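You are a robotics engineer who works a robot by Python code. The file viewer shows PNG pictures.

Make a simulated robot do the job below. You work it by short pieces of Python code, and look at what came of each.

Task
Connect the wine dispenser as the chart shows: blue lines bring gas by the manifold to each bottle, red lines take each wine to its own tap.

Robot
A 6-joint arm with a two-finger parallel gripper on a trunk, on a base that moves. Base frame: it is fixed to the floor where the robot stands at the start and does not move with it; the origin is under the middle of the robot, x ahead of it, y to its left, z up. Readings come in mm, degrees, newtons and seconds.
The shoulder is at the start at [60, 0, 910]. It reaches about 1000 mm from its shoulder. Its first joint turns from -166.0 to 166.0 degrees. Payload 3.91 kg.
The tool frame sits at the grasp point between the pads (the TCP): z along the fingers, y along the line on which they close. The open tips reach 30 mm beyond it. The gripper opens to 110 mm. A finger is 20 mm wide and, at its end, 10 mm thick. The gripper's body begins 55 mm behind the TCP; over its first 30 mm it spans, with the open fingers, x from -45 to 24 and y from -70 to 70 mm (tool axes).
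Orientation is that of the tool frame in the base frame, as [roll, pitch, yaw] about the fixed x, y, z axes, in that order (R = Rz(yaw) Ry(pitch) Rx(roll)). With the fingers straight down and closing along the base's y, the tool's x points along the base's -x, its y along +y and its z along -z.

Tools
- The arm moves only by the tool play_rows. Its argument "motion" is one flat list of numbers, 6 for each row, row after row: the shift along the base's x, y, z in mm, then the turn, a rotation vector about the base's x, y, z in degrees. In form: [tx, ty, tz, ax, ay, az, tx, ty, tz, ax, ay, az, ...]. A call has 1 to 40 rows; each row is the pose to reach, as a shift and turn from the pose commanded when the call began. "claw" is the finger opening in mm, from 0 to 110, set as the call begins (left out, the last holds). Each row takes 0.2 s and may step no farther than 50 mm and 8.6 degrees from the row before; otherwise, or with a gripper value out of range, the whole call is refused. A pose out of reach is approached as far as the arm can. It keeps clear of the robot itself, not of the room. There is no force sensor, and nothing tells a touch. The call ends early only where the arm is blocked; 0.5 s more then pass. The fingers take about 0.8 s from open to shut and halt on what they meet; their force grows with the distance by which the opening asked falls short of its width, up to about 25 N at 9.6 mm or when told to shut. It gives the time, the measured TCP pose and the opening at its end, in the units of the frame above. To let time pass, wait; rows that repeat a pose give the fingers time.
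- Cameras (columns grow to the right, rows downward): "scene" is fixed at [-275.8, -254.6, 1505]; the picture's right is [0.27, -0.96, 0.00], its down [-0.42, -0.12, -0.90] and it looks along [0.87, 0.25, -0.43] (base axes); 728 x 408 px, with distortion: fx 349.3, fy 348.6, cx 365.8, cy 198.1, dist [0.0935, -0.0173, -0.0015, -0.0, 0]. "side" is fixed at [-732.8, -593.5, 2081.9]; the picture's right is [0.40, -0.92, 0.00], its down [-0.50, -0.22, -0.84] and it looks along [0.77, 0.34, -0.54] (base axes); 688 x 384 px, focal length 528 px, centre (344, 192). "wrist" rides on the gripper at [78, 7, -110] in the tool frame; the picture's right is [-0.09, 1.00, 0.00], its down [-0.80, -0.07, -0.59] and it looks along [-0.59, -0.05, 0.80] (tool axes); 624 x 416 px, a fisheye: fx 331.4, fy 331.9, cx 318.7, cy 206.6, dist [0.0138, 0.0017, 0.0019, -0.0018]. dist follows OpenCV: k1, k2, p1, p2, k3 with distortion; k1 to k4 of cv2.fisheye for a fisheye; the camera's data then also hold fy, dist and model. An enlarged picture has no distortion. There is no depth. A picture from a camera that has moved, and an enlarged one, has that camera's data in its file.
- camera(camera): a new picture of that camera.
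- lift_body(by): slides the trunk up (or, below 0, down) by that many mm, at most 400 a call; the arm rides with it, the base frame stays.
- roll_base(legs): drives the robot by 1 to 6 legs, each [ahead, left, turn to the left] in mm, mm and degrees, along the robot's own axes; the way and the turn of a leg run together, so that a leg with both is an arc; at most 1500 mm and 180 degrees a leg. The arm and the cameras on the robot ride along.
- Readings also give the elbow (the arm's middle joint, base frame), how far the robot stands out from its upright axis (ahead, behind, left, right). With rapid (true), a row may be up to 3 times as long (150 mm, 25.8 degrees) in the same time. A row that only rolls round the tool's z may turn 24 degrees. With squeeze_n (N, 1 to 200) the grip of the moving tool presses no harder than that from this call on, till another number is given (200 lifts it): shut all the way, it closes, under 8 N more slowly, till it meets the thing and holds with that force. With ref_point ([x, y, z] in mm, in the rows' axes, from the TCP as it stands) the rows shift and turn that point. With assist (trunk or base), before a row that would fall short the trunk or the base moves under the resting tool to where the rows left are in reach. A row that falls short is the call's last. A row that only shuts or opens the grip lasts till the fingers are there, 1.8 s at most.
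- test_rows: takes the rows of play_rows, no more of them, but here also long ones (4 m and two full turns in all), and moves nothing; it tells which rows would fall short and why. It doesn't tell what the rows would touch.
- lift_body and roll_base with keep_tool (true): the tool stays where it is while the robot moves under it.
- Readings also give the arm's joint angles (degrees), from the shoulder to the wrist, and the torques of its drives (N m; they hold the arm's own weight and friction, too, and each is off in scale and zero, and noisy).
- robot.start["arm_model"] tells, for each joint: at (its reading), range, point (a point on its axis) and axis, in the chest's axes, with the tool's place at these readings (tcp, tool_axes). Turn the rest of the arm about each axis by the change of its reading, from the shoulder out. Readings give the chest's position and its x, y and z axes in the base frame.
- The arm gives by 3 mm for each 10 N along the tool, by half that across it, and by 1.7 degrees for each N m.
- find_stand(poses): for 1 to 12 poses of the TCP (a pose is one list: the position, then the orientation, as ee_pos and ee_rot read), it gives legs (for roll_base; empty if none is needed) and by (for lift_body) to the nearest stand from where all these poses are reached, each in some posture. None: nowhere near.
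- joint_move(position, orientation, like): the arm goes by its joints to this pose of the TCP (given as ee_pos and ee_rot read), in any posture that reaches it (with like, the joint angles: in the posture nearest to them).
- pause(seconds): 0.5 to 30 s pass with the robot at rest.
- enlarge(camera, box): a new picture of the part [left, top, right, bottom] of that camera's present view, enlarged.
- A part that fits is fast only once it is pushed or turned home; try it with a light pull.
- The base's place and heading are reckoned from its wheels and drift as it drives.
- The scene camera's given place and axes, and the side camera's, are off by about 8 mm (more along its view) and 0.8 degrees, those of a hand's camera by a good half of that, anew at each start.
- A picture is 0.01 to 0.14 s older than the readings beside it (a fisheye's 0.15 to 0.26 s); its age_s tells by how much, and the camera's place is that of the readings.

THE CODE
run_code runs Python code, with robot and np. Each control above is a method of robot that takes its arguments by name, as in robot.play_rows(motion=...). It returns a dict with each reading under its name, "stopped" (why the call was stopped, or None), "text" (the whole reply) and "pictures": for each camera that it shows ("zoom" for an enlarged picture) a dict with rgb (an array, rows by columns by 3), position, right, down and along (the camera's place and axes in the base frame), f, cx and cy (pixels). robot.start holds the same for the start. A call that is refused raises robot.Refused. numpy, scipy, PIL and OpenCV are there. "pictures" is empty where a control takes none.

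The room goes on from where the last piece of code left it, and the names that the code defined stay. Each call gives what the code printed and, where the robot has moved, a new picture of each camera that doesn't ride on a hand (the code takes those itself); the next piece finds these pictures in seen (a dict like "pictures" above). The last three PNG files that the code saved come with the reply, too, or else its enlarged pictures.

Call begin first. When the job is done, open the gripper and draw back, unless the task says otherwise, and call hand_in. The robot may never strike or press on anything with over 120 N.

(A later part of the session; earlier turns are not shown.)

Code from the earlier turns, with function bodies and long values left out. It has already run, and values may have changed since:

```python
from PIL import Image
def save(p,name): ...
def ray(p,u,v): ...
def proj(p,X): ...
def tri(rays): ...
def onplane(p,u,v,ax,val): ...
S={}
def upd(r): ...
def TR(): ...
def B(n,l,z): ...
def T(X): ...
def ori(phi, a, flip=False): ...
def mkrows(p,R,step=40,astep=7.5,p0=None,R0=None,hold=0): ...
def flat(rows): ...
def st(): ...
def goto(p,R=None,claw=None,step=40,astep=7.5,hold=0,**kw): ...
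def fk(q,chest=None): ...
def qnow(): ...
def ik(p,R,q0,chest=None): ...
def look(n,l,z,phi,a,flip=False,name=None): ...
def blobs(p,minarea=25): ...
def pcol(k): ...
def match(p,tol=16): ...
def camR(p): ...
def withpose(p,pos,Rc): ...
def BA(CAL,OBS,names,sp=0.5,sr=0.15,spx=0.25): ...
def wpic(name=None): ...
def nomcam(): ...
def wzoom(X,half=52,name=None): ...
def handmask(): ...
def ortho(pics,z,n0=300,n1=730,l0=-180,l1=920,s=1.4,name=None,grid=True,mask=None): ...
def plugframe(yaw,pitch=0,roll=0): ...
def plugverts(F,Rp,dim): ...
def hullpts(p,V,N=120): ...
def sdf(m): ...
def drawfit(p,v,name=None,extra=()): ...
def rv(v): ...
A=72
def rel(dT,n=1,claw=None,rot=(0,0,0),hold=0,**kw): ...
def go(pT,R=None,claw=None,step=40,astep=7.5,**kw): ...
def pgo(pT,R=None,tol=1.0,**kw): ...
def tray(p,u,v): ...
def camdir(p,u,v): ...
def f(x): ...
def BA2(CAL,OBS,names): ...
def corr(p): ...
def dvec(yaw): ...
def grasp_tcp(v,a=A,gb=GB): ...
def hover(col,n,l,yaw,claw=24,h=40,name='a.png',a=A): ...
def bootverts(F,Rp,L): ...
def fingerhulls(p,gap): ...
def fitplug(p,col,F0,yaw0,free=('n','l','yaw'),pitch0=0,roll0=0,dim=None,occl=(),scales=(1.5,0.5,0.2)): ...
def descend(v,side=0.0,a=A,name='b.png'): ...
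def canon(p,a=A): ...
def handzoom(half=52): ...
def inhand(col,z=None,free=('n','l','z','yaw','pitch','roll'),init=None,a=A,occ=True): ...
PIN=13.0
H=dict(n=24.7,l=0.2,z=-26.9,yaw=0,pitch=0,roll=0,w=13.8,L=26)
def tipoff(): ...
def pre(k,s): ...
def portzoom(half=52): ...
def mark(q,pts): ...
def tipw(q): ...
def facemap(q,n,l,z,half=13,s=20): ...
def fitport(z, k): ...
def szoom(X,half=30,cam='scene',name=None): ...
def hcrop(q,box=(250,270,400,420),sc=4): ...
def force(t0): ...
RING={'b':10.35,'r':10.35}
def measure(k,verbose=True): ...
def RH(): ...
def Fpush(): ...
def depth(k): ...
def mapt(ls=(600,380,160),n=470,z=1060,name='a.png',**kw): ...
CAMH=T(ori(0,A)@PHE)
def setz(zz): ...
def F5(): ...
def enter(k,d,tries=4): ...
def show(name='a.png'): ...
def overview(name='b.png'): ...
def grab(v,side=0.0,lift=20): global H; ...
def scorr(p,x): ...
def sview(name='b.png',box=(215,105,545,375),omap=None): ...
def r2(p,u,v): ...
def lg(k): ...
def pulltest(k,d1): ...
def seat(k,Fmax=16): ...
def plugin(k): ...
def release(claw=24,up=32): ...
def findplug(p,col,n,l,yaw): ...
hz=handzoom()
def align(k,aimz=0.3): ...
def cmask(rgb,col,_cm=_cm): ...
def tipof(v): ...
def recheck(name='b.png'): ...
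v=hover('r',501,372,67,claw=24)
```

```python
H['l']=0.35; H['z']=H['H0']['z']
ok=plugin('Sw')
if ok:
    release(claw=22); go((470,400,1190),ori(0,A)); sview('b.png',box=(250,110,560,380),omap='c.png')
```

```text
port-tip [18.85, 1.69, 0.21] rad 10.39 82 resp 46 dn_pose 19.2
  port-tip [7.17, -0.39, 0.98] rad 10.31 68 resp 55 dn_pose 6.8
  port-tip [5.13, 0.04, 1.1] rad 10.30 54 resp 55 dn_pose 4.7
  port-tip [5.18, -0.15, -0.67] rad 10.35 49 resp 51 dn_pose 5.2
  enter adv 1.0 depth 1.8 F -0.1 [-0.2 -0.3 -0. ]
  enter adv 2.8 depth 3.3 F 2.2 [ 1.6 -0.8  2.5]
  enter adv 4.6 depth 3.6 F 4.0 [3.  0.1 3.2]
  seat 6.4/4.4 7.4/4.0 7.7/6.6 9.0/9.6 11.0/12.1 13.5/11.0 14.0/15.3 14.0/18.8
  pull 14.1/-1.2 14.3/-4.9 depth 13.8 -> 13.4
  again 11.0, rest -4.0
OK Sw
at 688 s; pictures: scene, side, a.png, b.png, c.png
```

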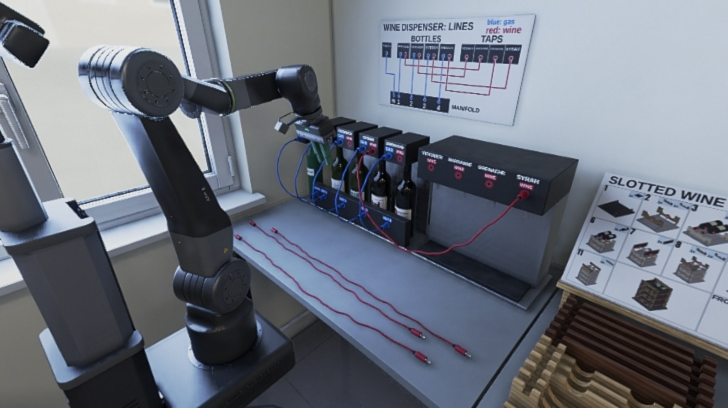

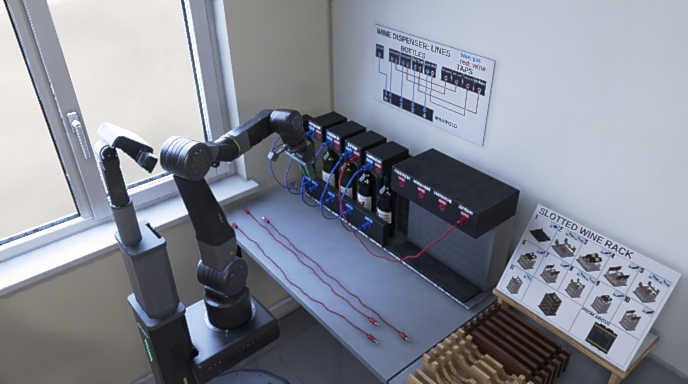

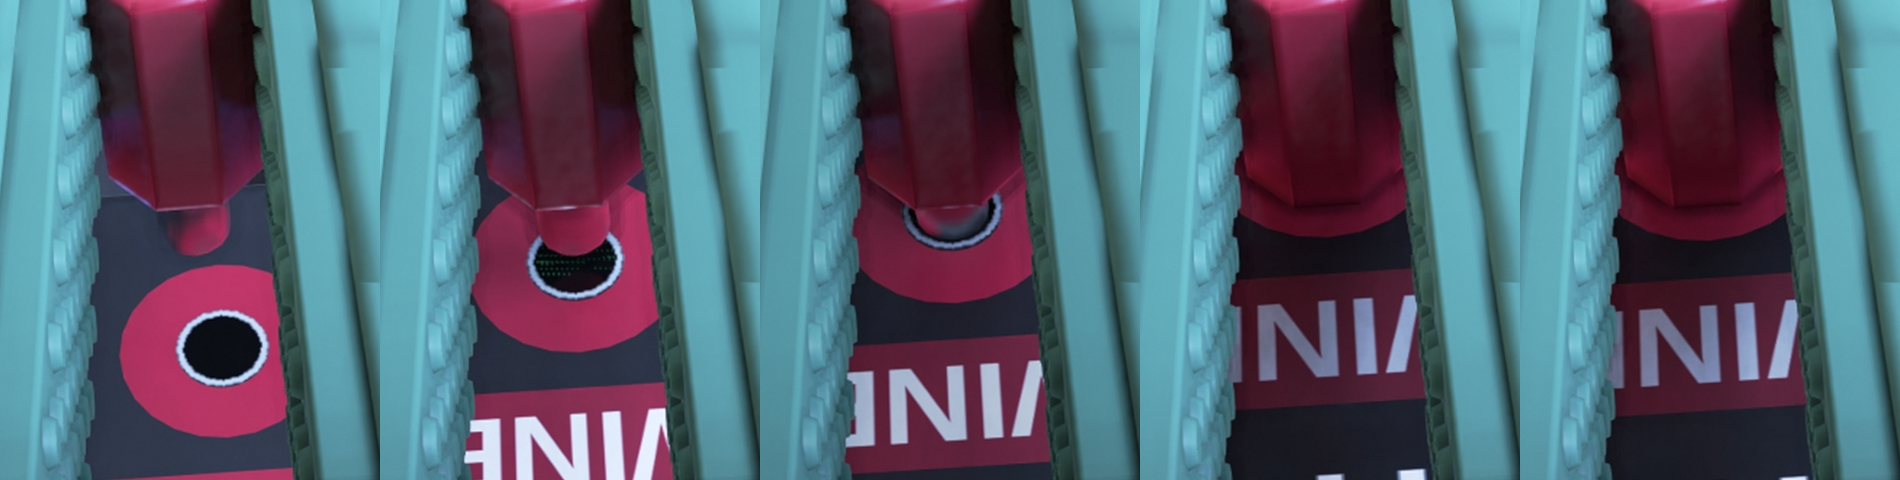

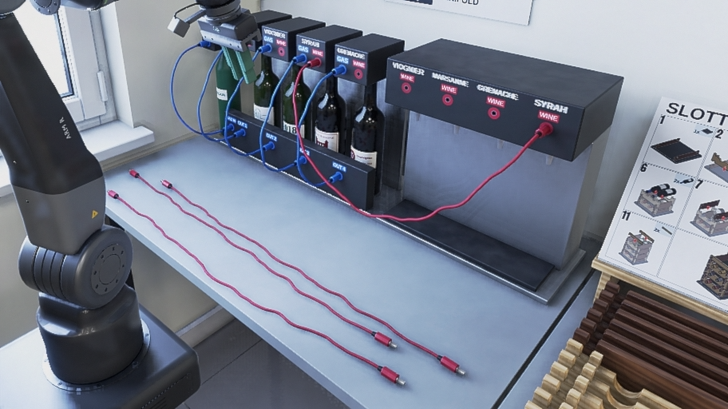

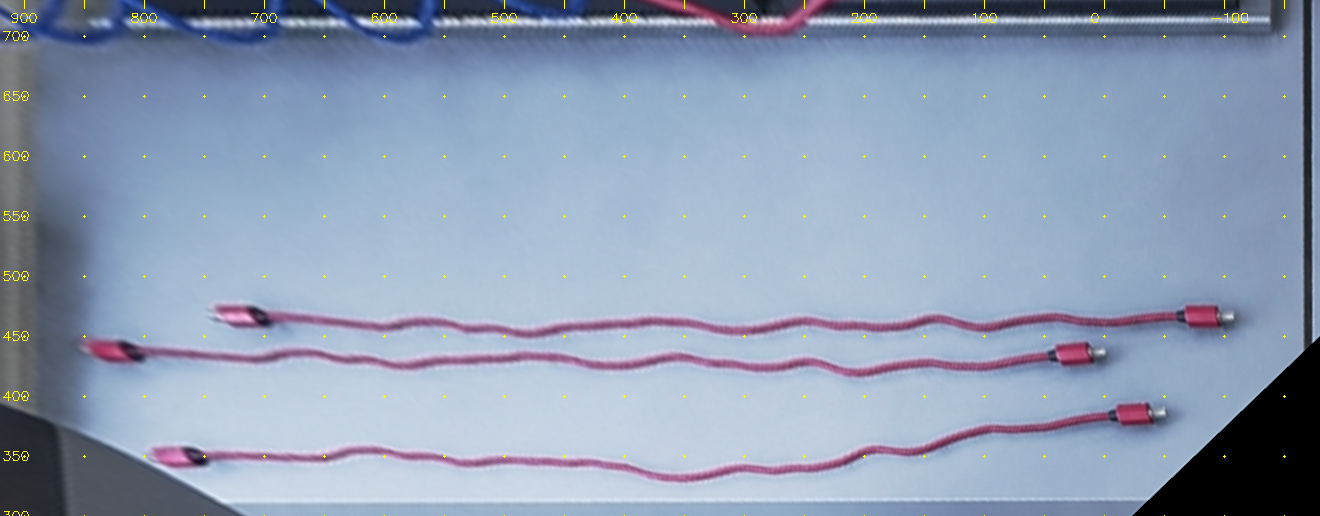

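```python
RING['r']=10.32
go((440,100,1080),ori(-50,A),claw=24); go((460,-60,930),ori(-90,A))
v=hover('r',465,-82,-90,claw=24); grab(v)
go((470,-20,1000),ori(-80,A),step=25); go((510,100,1140),ori(-40,A),step=25); go((560,185,1170),ori(0,A),step=25); go(pre('tV',45),ori(0,A),step=25); st()
recheck(); sview('a.png',box=(230,110,540,380))
```

```text
{'n': 465.39, 'l': -96.12, 'z': 806.9, 'yaw': -89.9, 'pitch': 0.0, 'roll': 0.0, 'w': 13.8, 'L': 26.0, 'inl': 0.99}
low {'n': 465.84, 'l': -95.72, 'z': 806.9, 'yaw': -89.97, 'pitch': 0.0, 'roll': 0.0, 'w': 13.8, 'L': 26.0, 'inl': 0.99}
at [-1.3  1.2  0.2]
open {'n': 25.24, 'l': 0.41, 'z': -27.51, 'yaw': -0.09, 'pitch': 0.0, 'roll': -0.41, 'w': 13.8, 'L': 26.0, 'inl': 1.0} z by pose -26.0
held {'n': 24.89, 'l': 0.18, 'z': -27.17, 'yaw': 0.0, 'pitch': 0.0, 'roll': -0.31, 'w': 13.8, 'L': 26.0, 'inl': 1.0} gap 13.0
free {'n': 24.89, 'l': 0.19, 'z': -27.17, 'yaw': 0.08, 'pitch': 0.0, 'roll': -0.31, 'w': 13.8, 'L': 26.0, 'inl': 1.0}
T [ 621.7  195.3 1157.5] gap 13.0 j [12.0, 22.8, 0.0, 66.9, 3.6, 72.4, -11.1] stop None t 706.7
recheck {'n': 25.66, 'l': 0.08, 'z': -27.17, 'yaw': -0.56, 'pitch': 3.22, 'roll': 0.22, 'w': 13.8, 'L': 26.0, 'inl': 1.0} tip shift l -0.25 z 1.29
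at 707 s; pictures: scene, side, c.png, b.png, a.png
```

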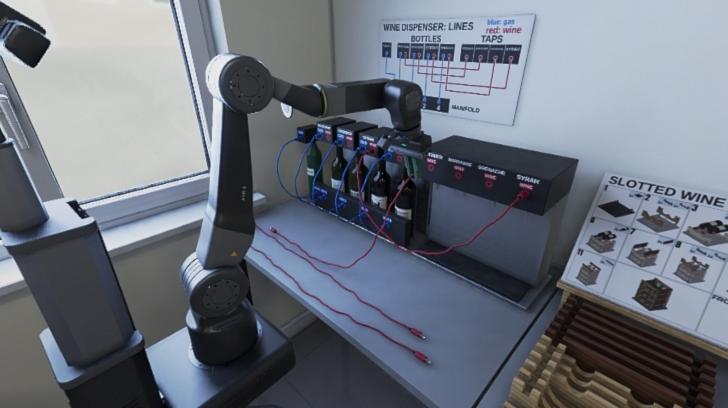

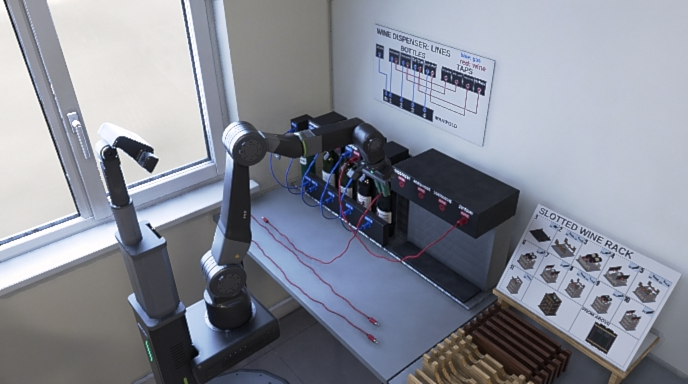

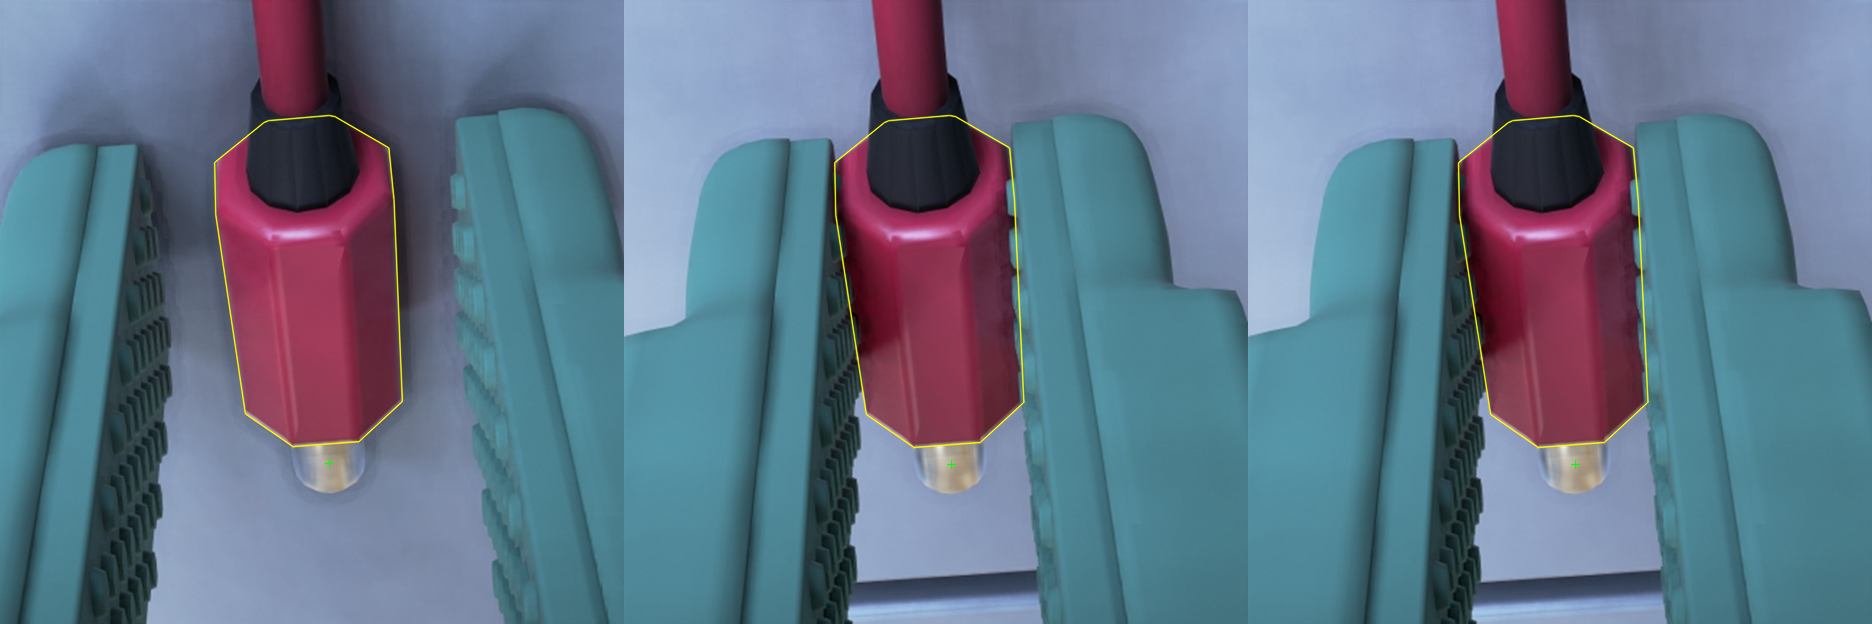

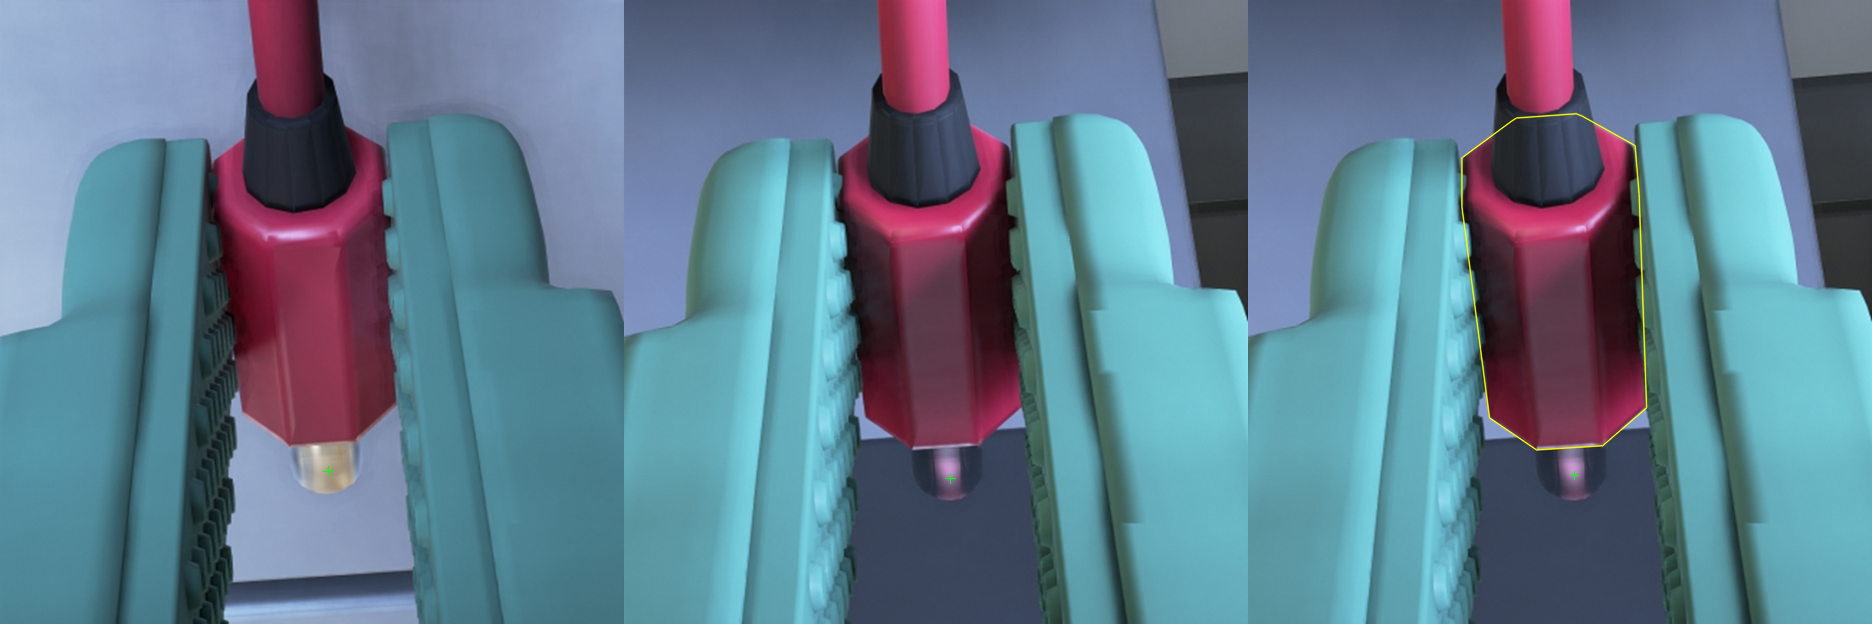

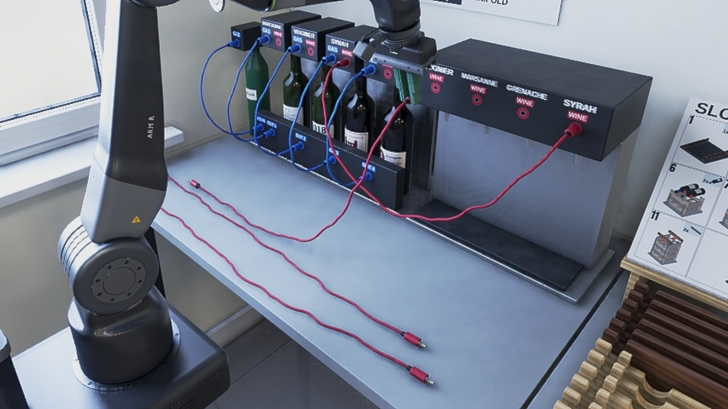

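```python
ok=plugin('tV')
if ok:
    Image.open('a.png').save('c.png')
    release(); go((470,400,1200),ori(30,A),claw=24); go((440,640,1080),ori(80,A)); p=sview(name=None,box=(220,170,440,310),omap='b.png')
    go((450,690,930),ori(88,A)); v=hover('r',468,712,88,claw=22); st()
```

```text
port-tip [17.63, -0.82, 1.54] rad 10.36 99 resp 49 dn_pose 18.0
  port-tip [6.3, 0.33, 0.67] rad 10.30 67 resp 62 dn_pose 6.2
  port-tip [5.01, -0.63, -0.08] rad 10.24 48 resp 60 dn_pose 4.3
  port-tip [4.0, 0.56, 0.19] rad 10.29 47 resp 62 dn_pose 3.8
  enter adv 1.0 depth 0.5 F -0.1 [-0.1 -0.2 -0.2]
  enter adv 2.8 depth 2.1 F 0.4 [ 0.8  0.8 -0.6]
  enter adv 4.6 depth 2.1 F 0.3 [ 0.6  1.3 -0.3]
  enter adv 6.4 depth 4.2 F 3.1 [3.  0.6 0.7]
  seat 5.4/5.2 7.0/4.2 7.9/7.0 8.1/11.1 9.7/9.6 11.3/9.1 12.3/12.8 12.4/18.7
  pull 12.3/-1.4 12.3/-3.1 depth 12.7 -> 12.4
  again 12.8, rest -2.5
OK tV
{'n': 463.97, 'l': 729.61, 'z': 806.9, 'yaw': 89.3, 'pitch': 0.0, 'roll': 0.0, 'w': 13.8, 'L': 26.0, 'inl': 0.98}
T [466.6 698.6 872.6] gap 21.7 j [-44.2, 39.3, 0.0, 90.7, 19.6, 37.8, -56.3] stop None t 736.9
at 737 s; pictures: scene, side, c.png, b.png, a.png
```

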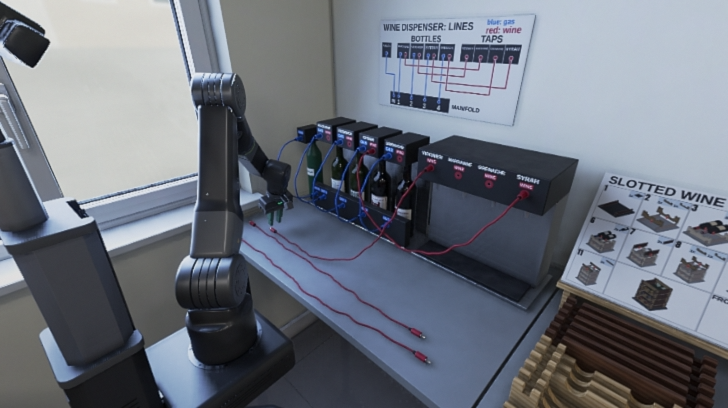

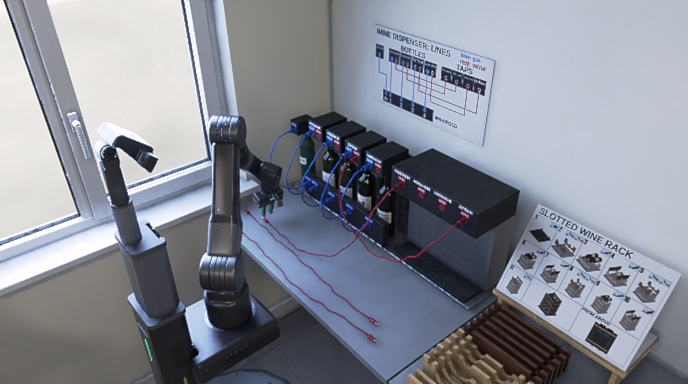

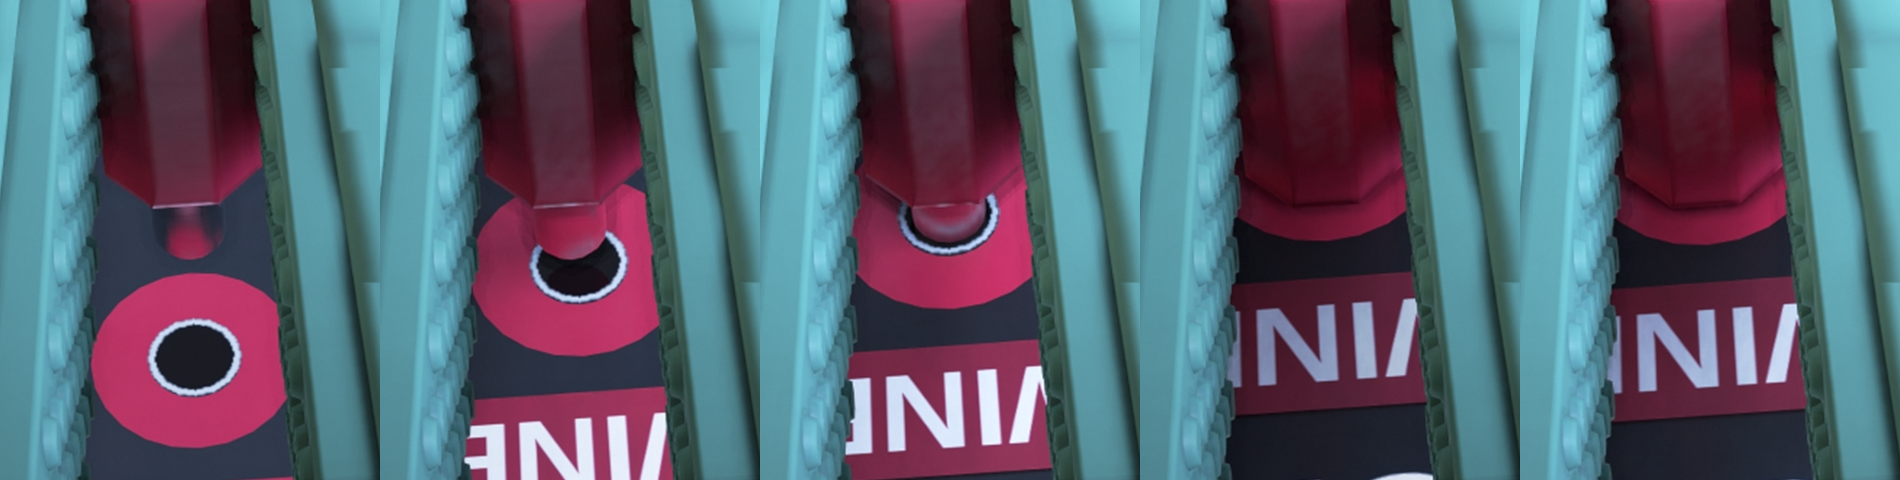

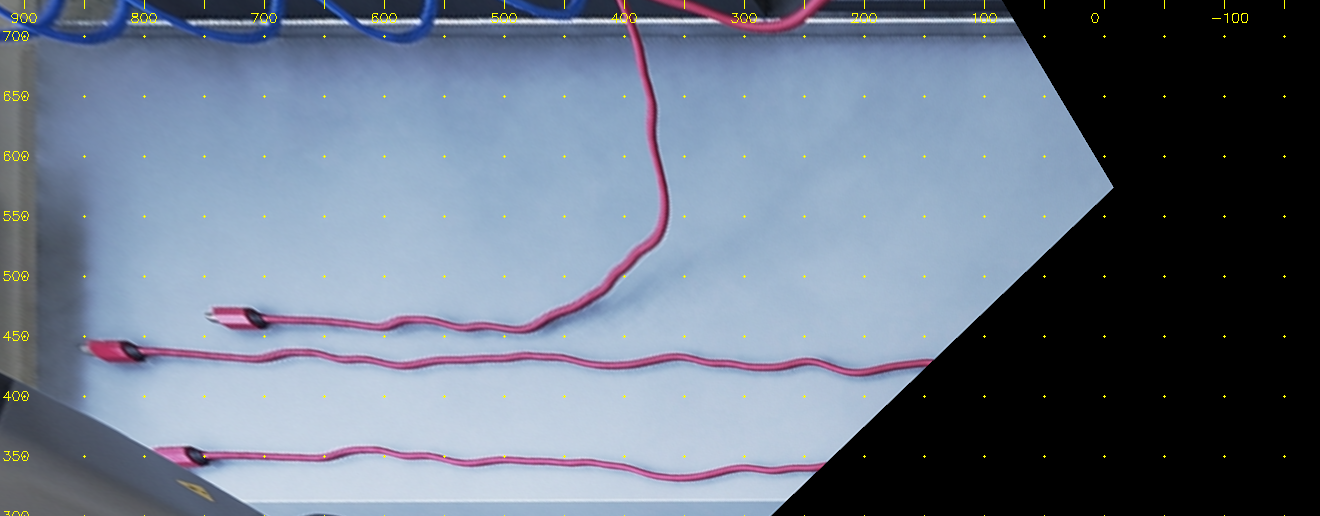

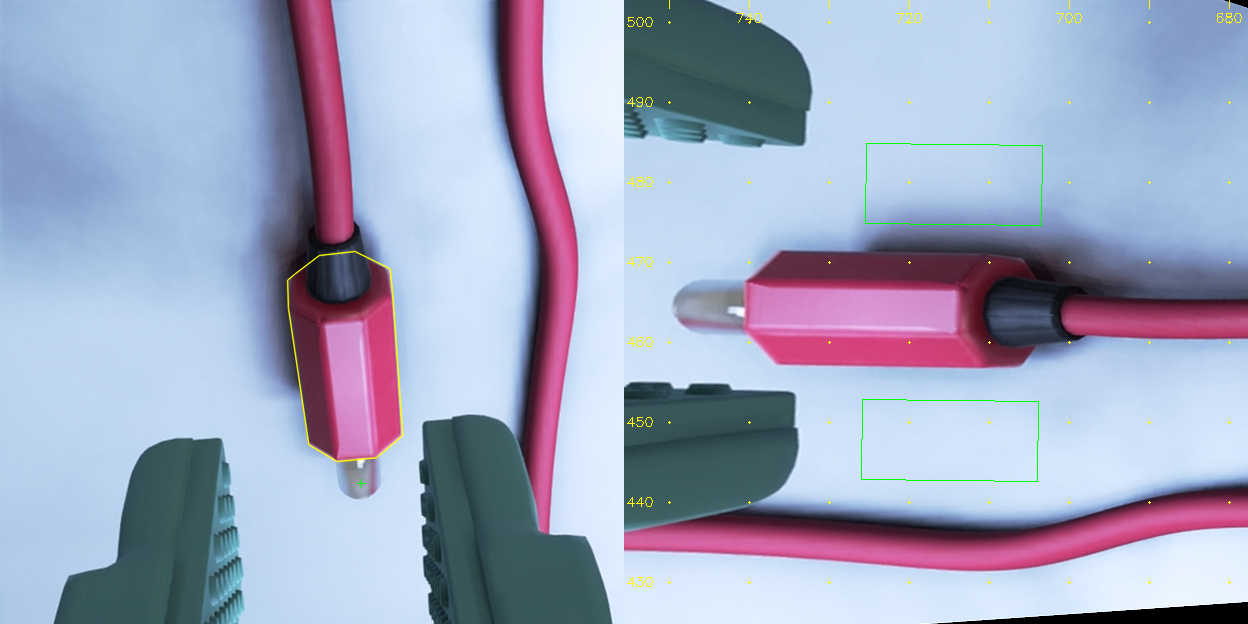

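```python
grab(v)
go((455,670,980),ori(75,A),step=25); go((470,590,1120),ori(35,A),step=25); go((550,545,1175),ori(0,A),step=25); go(pre('Vw',45),ori(0,A),step=25); st()
recheck(); ok=plugin('Vw'); sview('c.png',box=(250,110,560,340))
```

```text
low {'n': 463.99, 'l': 727.35, 'z': 806.9, 'yaw': 88.21, 'pitch': 0.0, 'roll': 0.0, 'w': 13.8, 'L': 26.0, 'inl': 0.57}
at [-1.1  0.7  2.5]
open {'n': 25.34, 'l': -1.26, 'z': -30.44, 'yaw': -0.14, 'pitch': 0.0, 'roll': 0.18, 'w': 13.8, 'L': 26.0, 'inl': 0.98} z by pose -28.3
held {'n': 26.19, 'l': 0.28, 'z': -29.98, 'yaw': 0.0, 'pitch': 0.0, 'roll': 2.17, 'w': 13.8, 'L': 26.0, 'inl': 0.95} gap 12.5
free {'n': 26.52, 'l': 0.38, 'z': -29.98, 'yaw': 0.53, 'pitch': 2.29, 'roll': 2.64, 'w': 13.8, 'L': 26.0, 'inl': 1.0}
T [ 619.6  542.6 1162.6] gap 12.5 j [-28.9, 24.9, 0.0, 65.4, -9.3, 74.4, 31.6] stop None t 749.2
recheck {'n': 26.35, 'l': 0.22, 'z': -29.98, 'yaw': 0.05, 'pitch': 2.28, 'roll': 1.76, 'w': 13.8, 'L': 26.0, 'inl': 0.91} tip shift l -0.27 z -0.14
  port-tip [17.05, 0.65, 0.19] rad 10.39 72 resp 44 dn_pose 17.7
  port-tip [8.16, -0.34, 0.64] rad 10.39 66 resp 39 dn_pose 8.7
  port-tip [6.21, -0.22, -0.28] rad 10.33 53 resp 41 dn_pose 6.3
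  port-tip [3.99, -0.13, -0.75] rad 10.28 43 resp 41 dn_pose 3.7
  enter adv 1.0 depth 1.7 F 0.1 [-0.3  0.3  1.1]
  enter adv 2.8 depth 3.8 F 1.5 [ 1. -0.  2.]
  seat 5.1/2.8 5.9/4.8 8.2/5.9 8.1/7.8 9.2/10.0 11.3/12.8 15.8/9.5 16.2/11.8 14.5/16.0
  pull 14.5/3.9 14.2/-2.5 14.4/-6.5 depth 15.1 -> 14.6
  again 7.2, rest 3.3
OK Vw
at 766 s; pictures: scene, side, b.png, a.png, c.png
```

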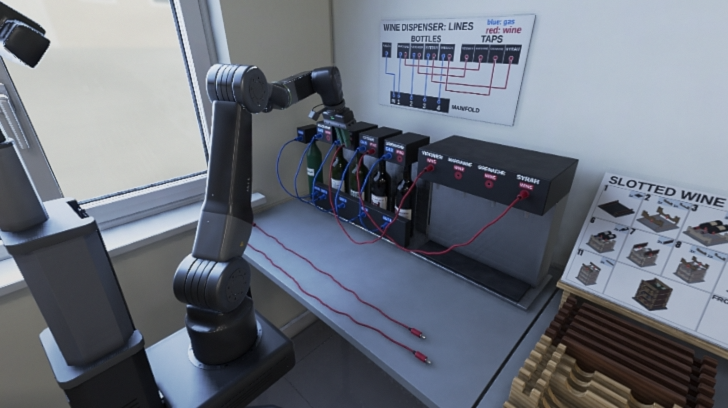

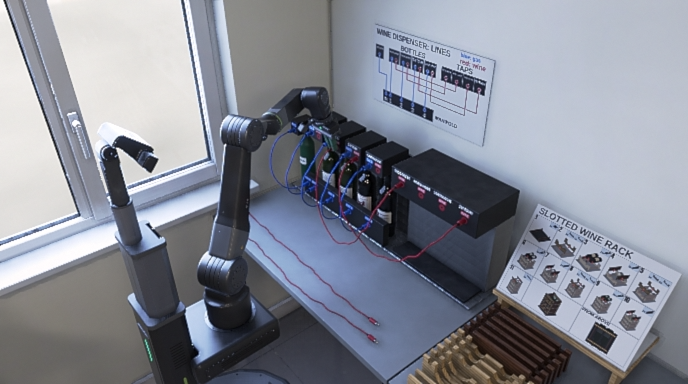

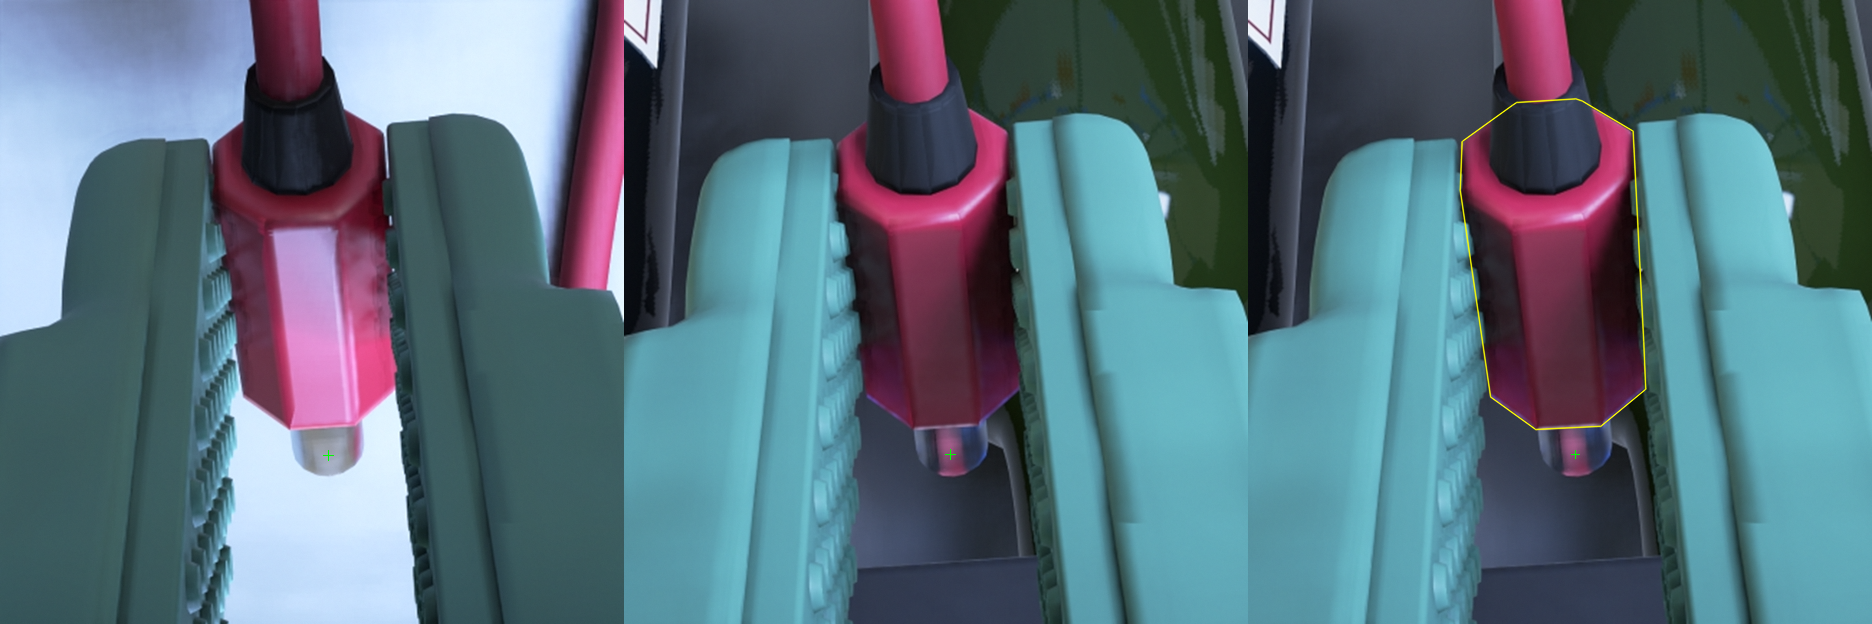

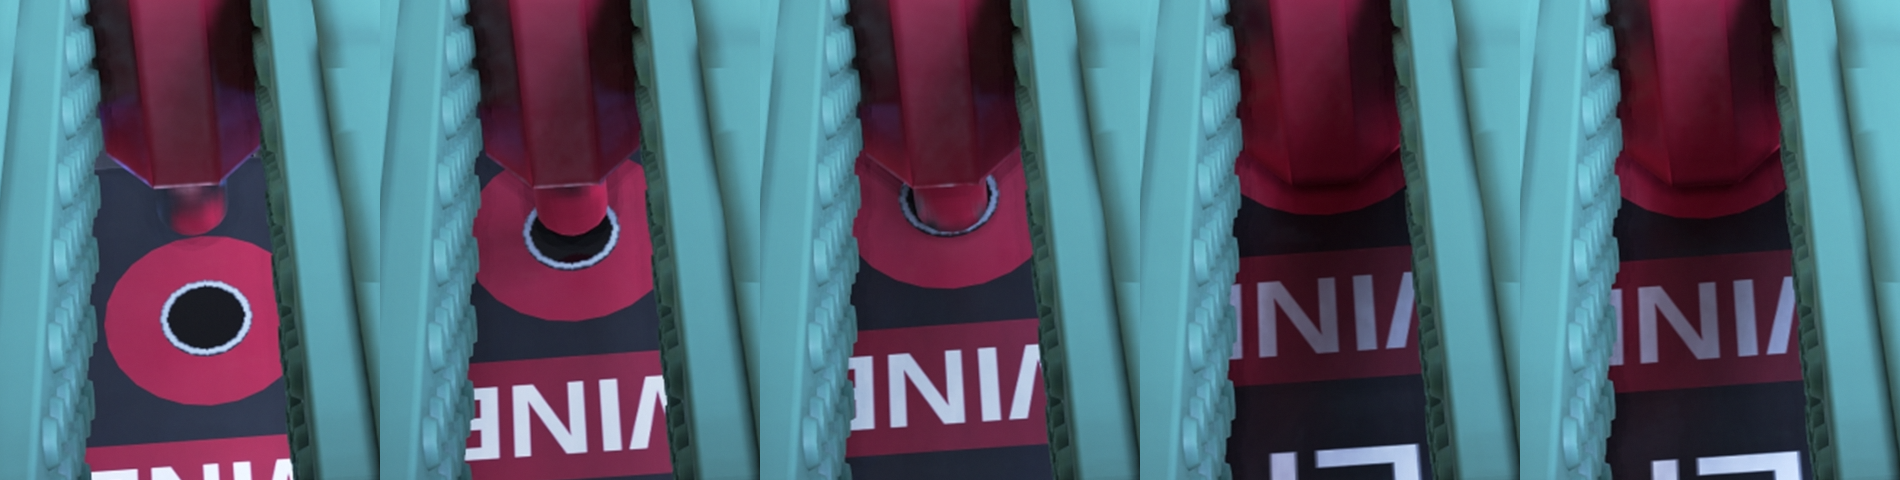

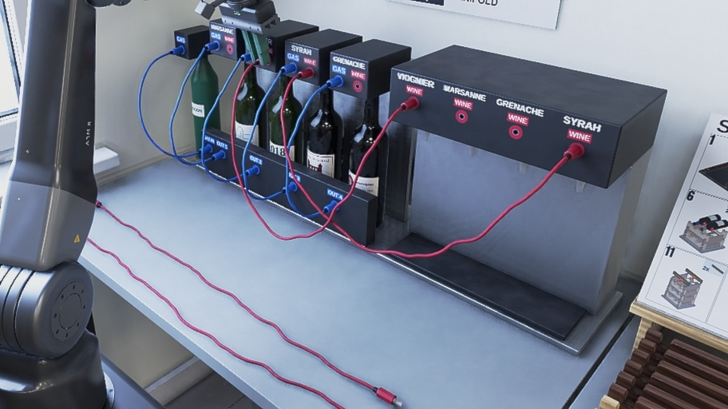

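```python
release(claw=22); go((480,420,1200),ori(-10,A),claw=24); go((420,150,1080),ori(-60,A)); go((425,50,930),ori(-87,A))
v=hover('r',435,25,-87,claw=24); grab(v)
go((430,20,1000),ori(-85,A),step=25); go((440,40,1140),ori(-60,A),step=20); go((550,100,1175),ori(-5,A),step=25); go(pre('tM',45),ori(0,A),step=25); st()
recheck(); ok=plugin('tM'); sview(None,box=(220,150,470,320),omap='c.png')
```

```text
{'n': 435.93, 'l': 11.46, 'z': 806.9, 'yaw': -85.02, 'pitch': 0.0, 'roll': 0.0, 'w': 13.8, 'L': 26.0, 'inl': 0.99}
low {'n': 435.98, 'l': 12.43, 'z': 806.9, 'yaw': -84.72, 'pitch': 0.0, 'roll': 0.0, 'w': 13.8, 'L': 26.0, 'inl': 0.96}
at [-1.1  1.4  0.6]
open {'n': 26.38, 'l': 0.68, 'z': -27.94, 'yaw': 0.52, 'pitch': 0.0, 'roll': 0.79, 'w': 13.8, 'L': 26.0, 'inl': 1.0} z by pose -26.5
held {'n': 27.03, 'l': 0.25, 'z': -27.61, 'yaw': 0.0, 'pitch': 0.0, 'roll': 0.35, 'w': 13.8, 'L': 26.0, 'inl': 1.0} gap 12.7
free {'n': 27.13, 'l': 0.34, 'z': -27.61, 'yaw': 0.69, 'pitch': 0.62, 'roll': 0.73, 'w': 13.8, 'L': 26.0, 'inl': 1.0}
T [ 622.8  102.1 1159. ] gap 12.7 j [22.1, 28.0, 0.0, 58.7, 6.3, 76.7, -21.4] stop None t 789.1
recheck {'n': 27.4, 'l': 0.12, 'z': -27.61, 'yaw': -0.32, 'pitch': 1.24, 'roll': 0.51, 'w': 13.8, 'L': 26.0, 'inl': 0.9} tip shift l -0.45 z 0.34
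  port-tip [18.46, -0.91, 1.51] rad 10.31 101 resp 64 dn_pose 18.4
  port-tip [7.47, -0.53, -1.88] rad 10.31 61 resp 60 dn_pose 7.4
  port-tip [5.99, 0.27, -0.72] rad 10.27 63 resp 67 dn_pose 5.6
  port-tip [4.76, -0.46, -0.74] rad 10.27 52 resp 64 dn_pose 4.4
  enter adv 1.0 depth 1.4 F 0.4 [ 0.5  0.2 -0.1]
  enter adv 2.8 depth 3.7 F -0.0 [ 0.7  0.3 -1.4]
  seat 4.4/2.5 6.7/3.4 8.7/3.6 8.8/5.5 10.3/7.7 10.0/12.9 14.0/10.1 14.3/11.8 14.3/16.2
  pull 14.3/2.4 14.3/-1.6 14.8/-5.2 depth 14.3 -> 14.9
  again 12.0, rest 0.4
OK tM
at 806 s; pictures: scene, side, b.png, a.png, c.png
```

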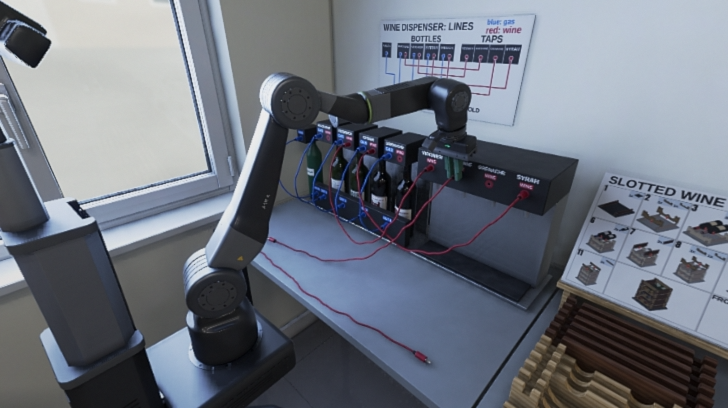

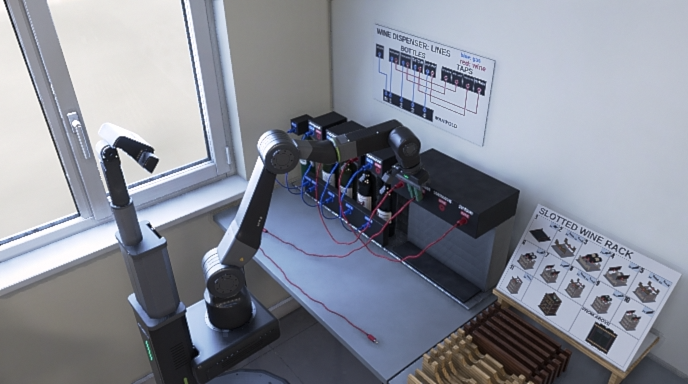

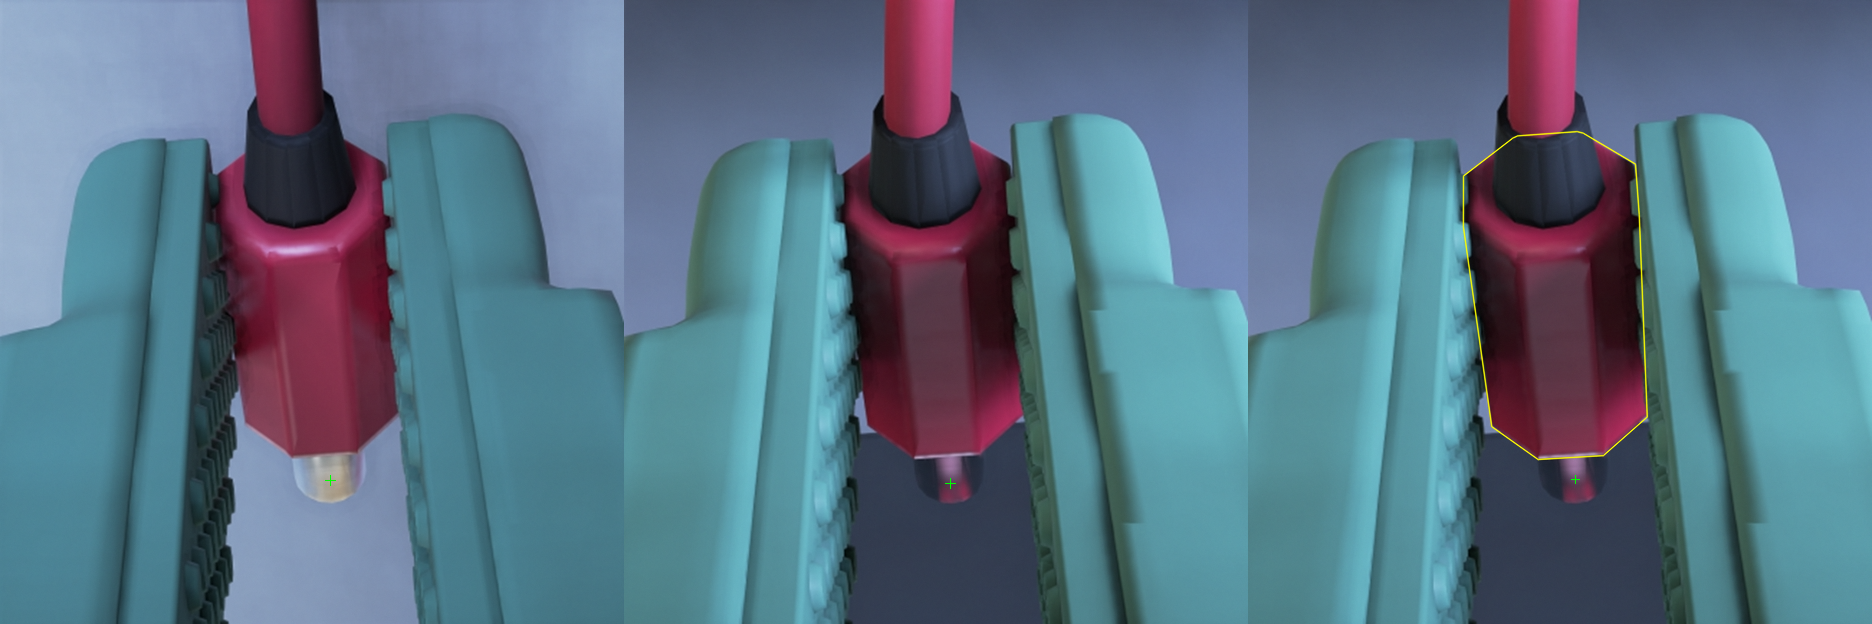

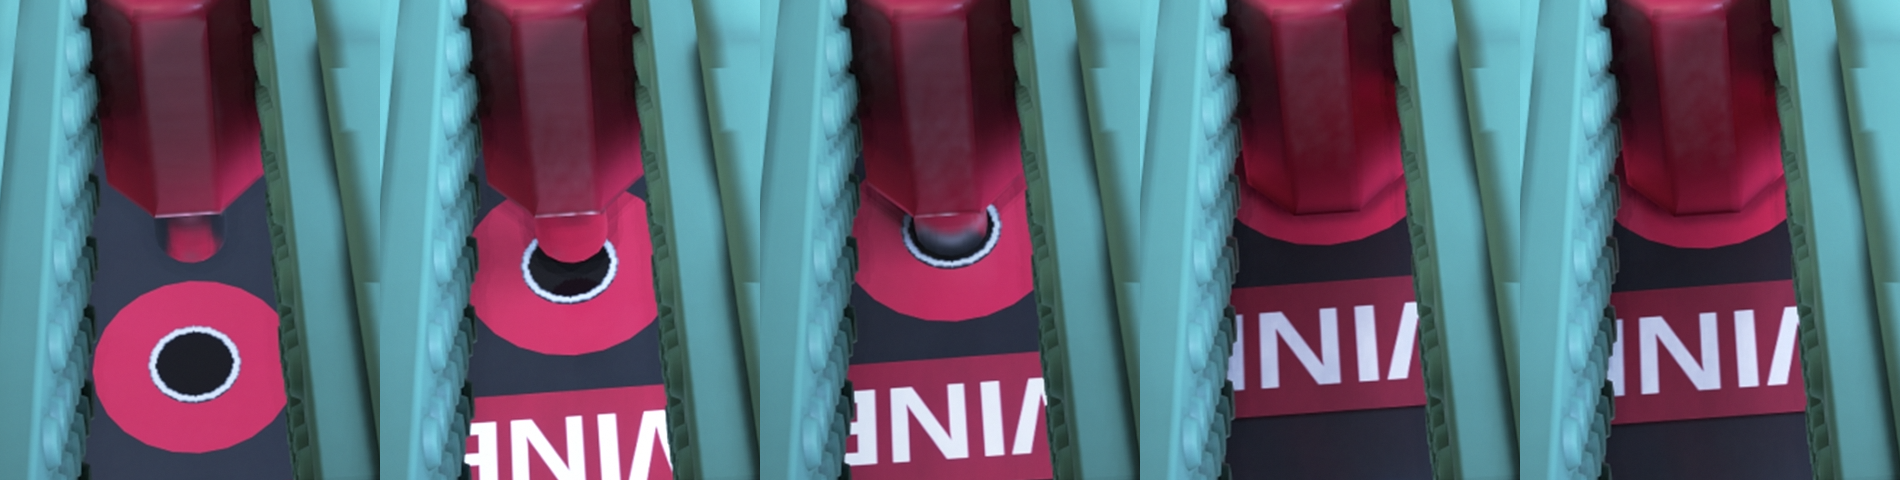

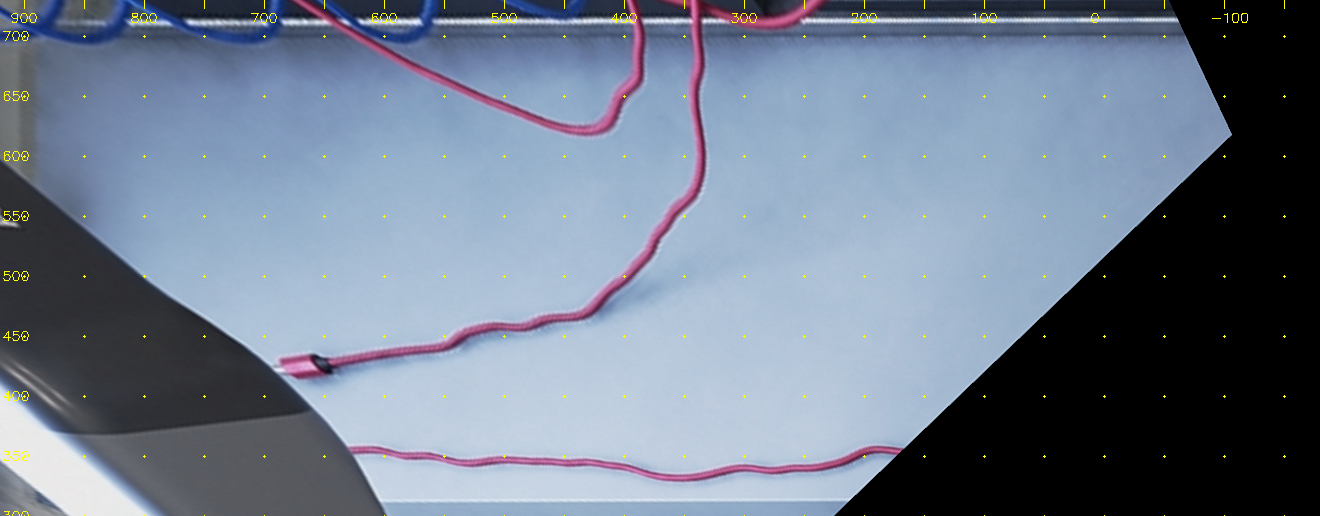

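```python
release(); go((470,380,1200),ori(30,A),claw=26); go((410,600,1080),ori(90,A)); go((420,645,930),ori(97,A))
v=hover('r',424,665,97,claw=26); grab(v)
go((430,650,980),ori(80,A),step=25); go((470,650,1120),ori(35,A),step=25); go((550,655,1175),ori(0,A),step=25); upd(robot.lift_body(by=30,keep_tool=True)); go(pre('Mw',45),ori(0,A),step=25); st()
recheck(); ok=plugin('Mw'); sview('c.png',box=(250,110,560,340))
```

```text
{'n': 422.51, 'l': 674.62, 'z': 806.9, 'yaw': 98.81, 'pitch': 0.0, 'roll': 0.0, 'w': 13.8, 'L': 26.0, 'inl': 0.93}
low {'n': 421.45, 'l': 675.08, 'z': 806.9, 'yaw': 98.73, 'pitch': 0.0, 'roll': 0.0, 'w': 13.8, 'L': 26.0, 'inl': 0.99}
at [ 0.5  0.5 -0.4]
open {'n': 25.41, 'l': 0.22, 'z': -27.83, 'yaw': 0.26, 'pitch': 0.0, 'roll': 0.12, 'w': 13.8, 'L': 26.0, 'inl': 0.97} z by pose -25.5
held {'n': 24.45, 'l': 0.2, 'z': -27.32, 'yaw': 0.0, 'pitch': 0.0, 'roll': 0.93, 'w': 13.8, 'L': 26.0, 'inl': 1.0} gap 12.6
free {'n': 24.54, 'l': 0.19, 'z': -27.32, 'yaw': -0.09, 'pitch': 0.76, 'roll': 0.96, 'w': 13.8, 'L': 26.0, 'inl': 1.0}
T [ 622.9  654.4 1161.2] gap 12.6 j [-38.6, 33.1, 0.0, 59.0, -11.6, 74.1, 41.6] stop None t 830.7
recheck {'n': 24.44, 'l': 0.23, 'z': -27.32, 'yaw': 0.41, 'pitch': 1.24, 'roll': 0.18, 'w': 13.8, 'L': 26.0, 'inl': 0.89} tip shift l 0.15 z 0.03
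  port-tip [17.06, -0.27, 1.82] rad 10.39 78 resp 35 dn_pose 17.7
  port-tip [6.44, -0.25, 1.08] rad 10.34 63 resp 41 dn_pose 6.6
  port-tip [5.04, -0.16, 0.53] rad 10.32 56 resp 42 dn_pose 5.1
  port-tip [5.02, -0.14, -0.13] rad 10.31 52 resp 41 dn_pose 5.0
  enter adv 1.0 depth 0.2 F 0.2 [-0.4  0.4  0.1]
  enter adv 2.8 depth 1.3 F -0.2 [-0.5  0.   0.1]
  enter adv 4.6 depth 5.1 F 2.7 [2.1 0.7 2.2]
  seat 4.2/3.7 7.0/4.7 7.6/5.1 8.4/8.2 8.6/9.1 9.2/11.7 12.8/10.3 13.2/14.7 13.2/16.4
  pull 13.3/2.5 13.3/0.1 14.3/-4.1 depth 13.4 -> 14.0
  again 11.0, rest -0.1
OK Mw
at 848 s; pictures: scene, side, b.png, a.png, c.png
```

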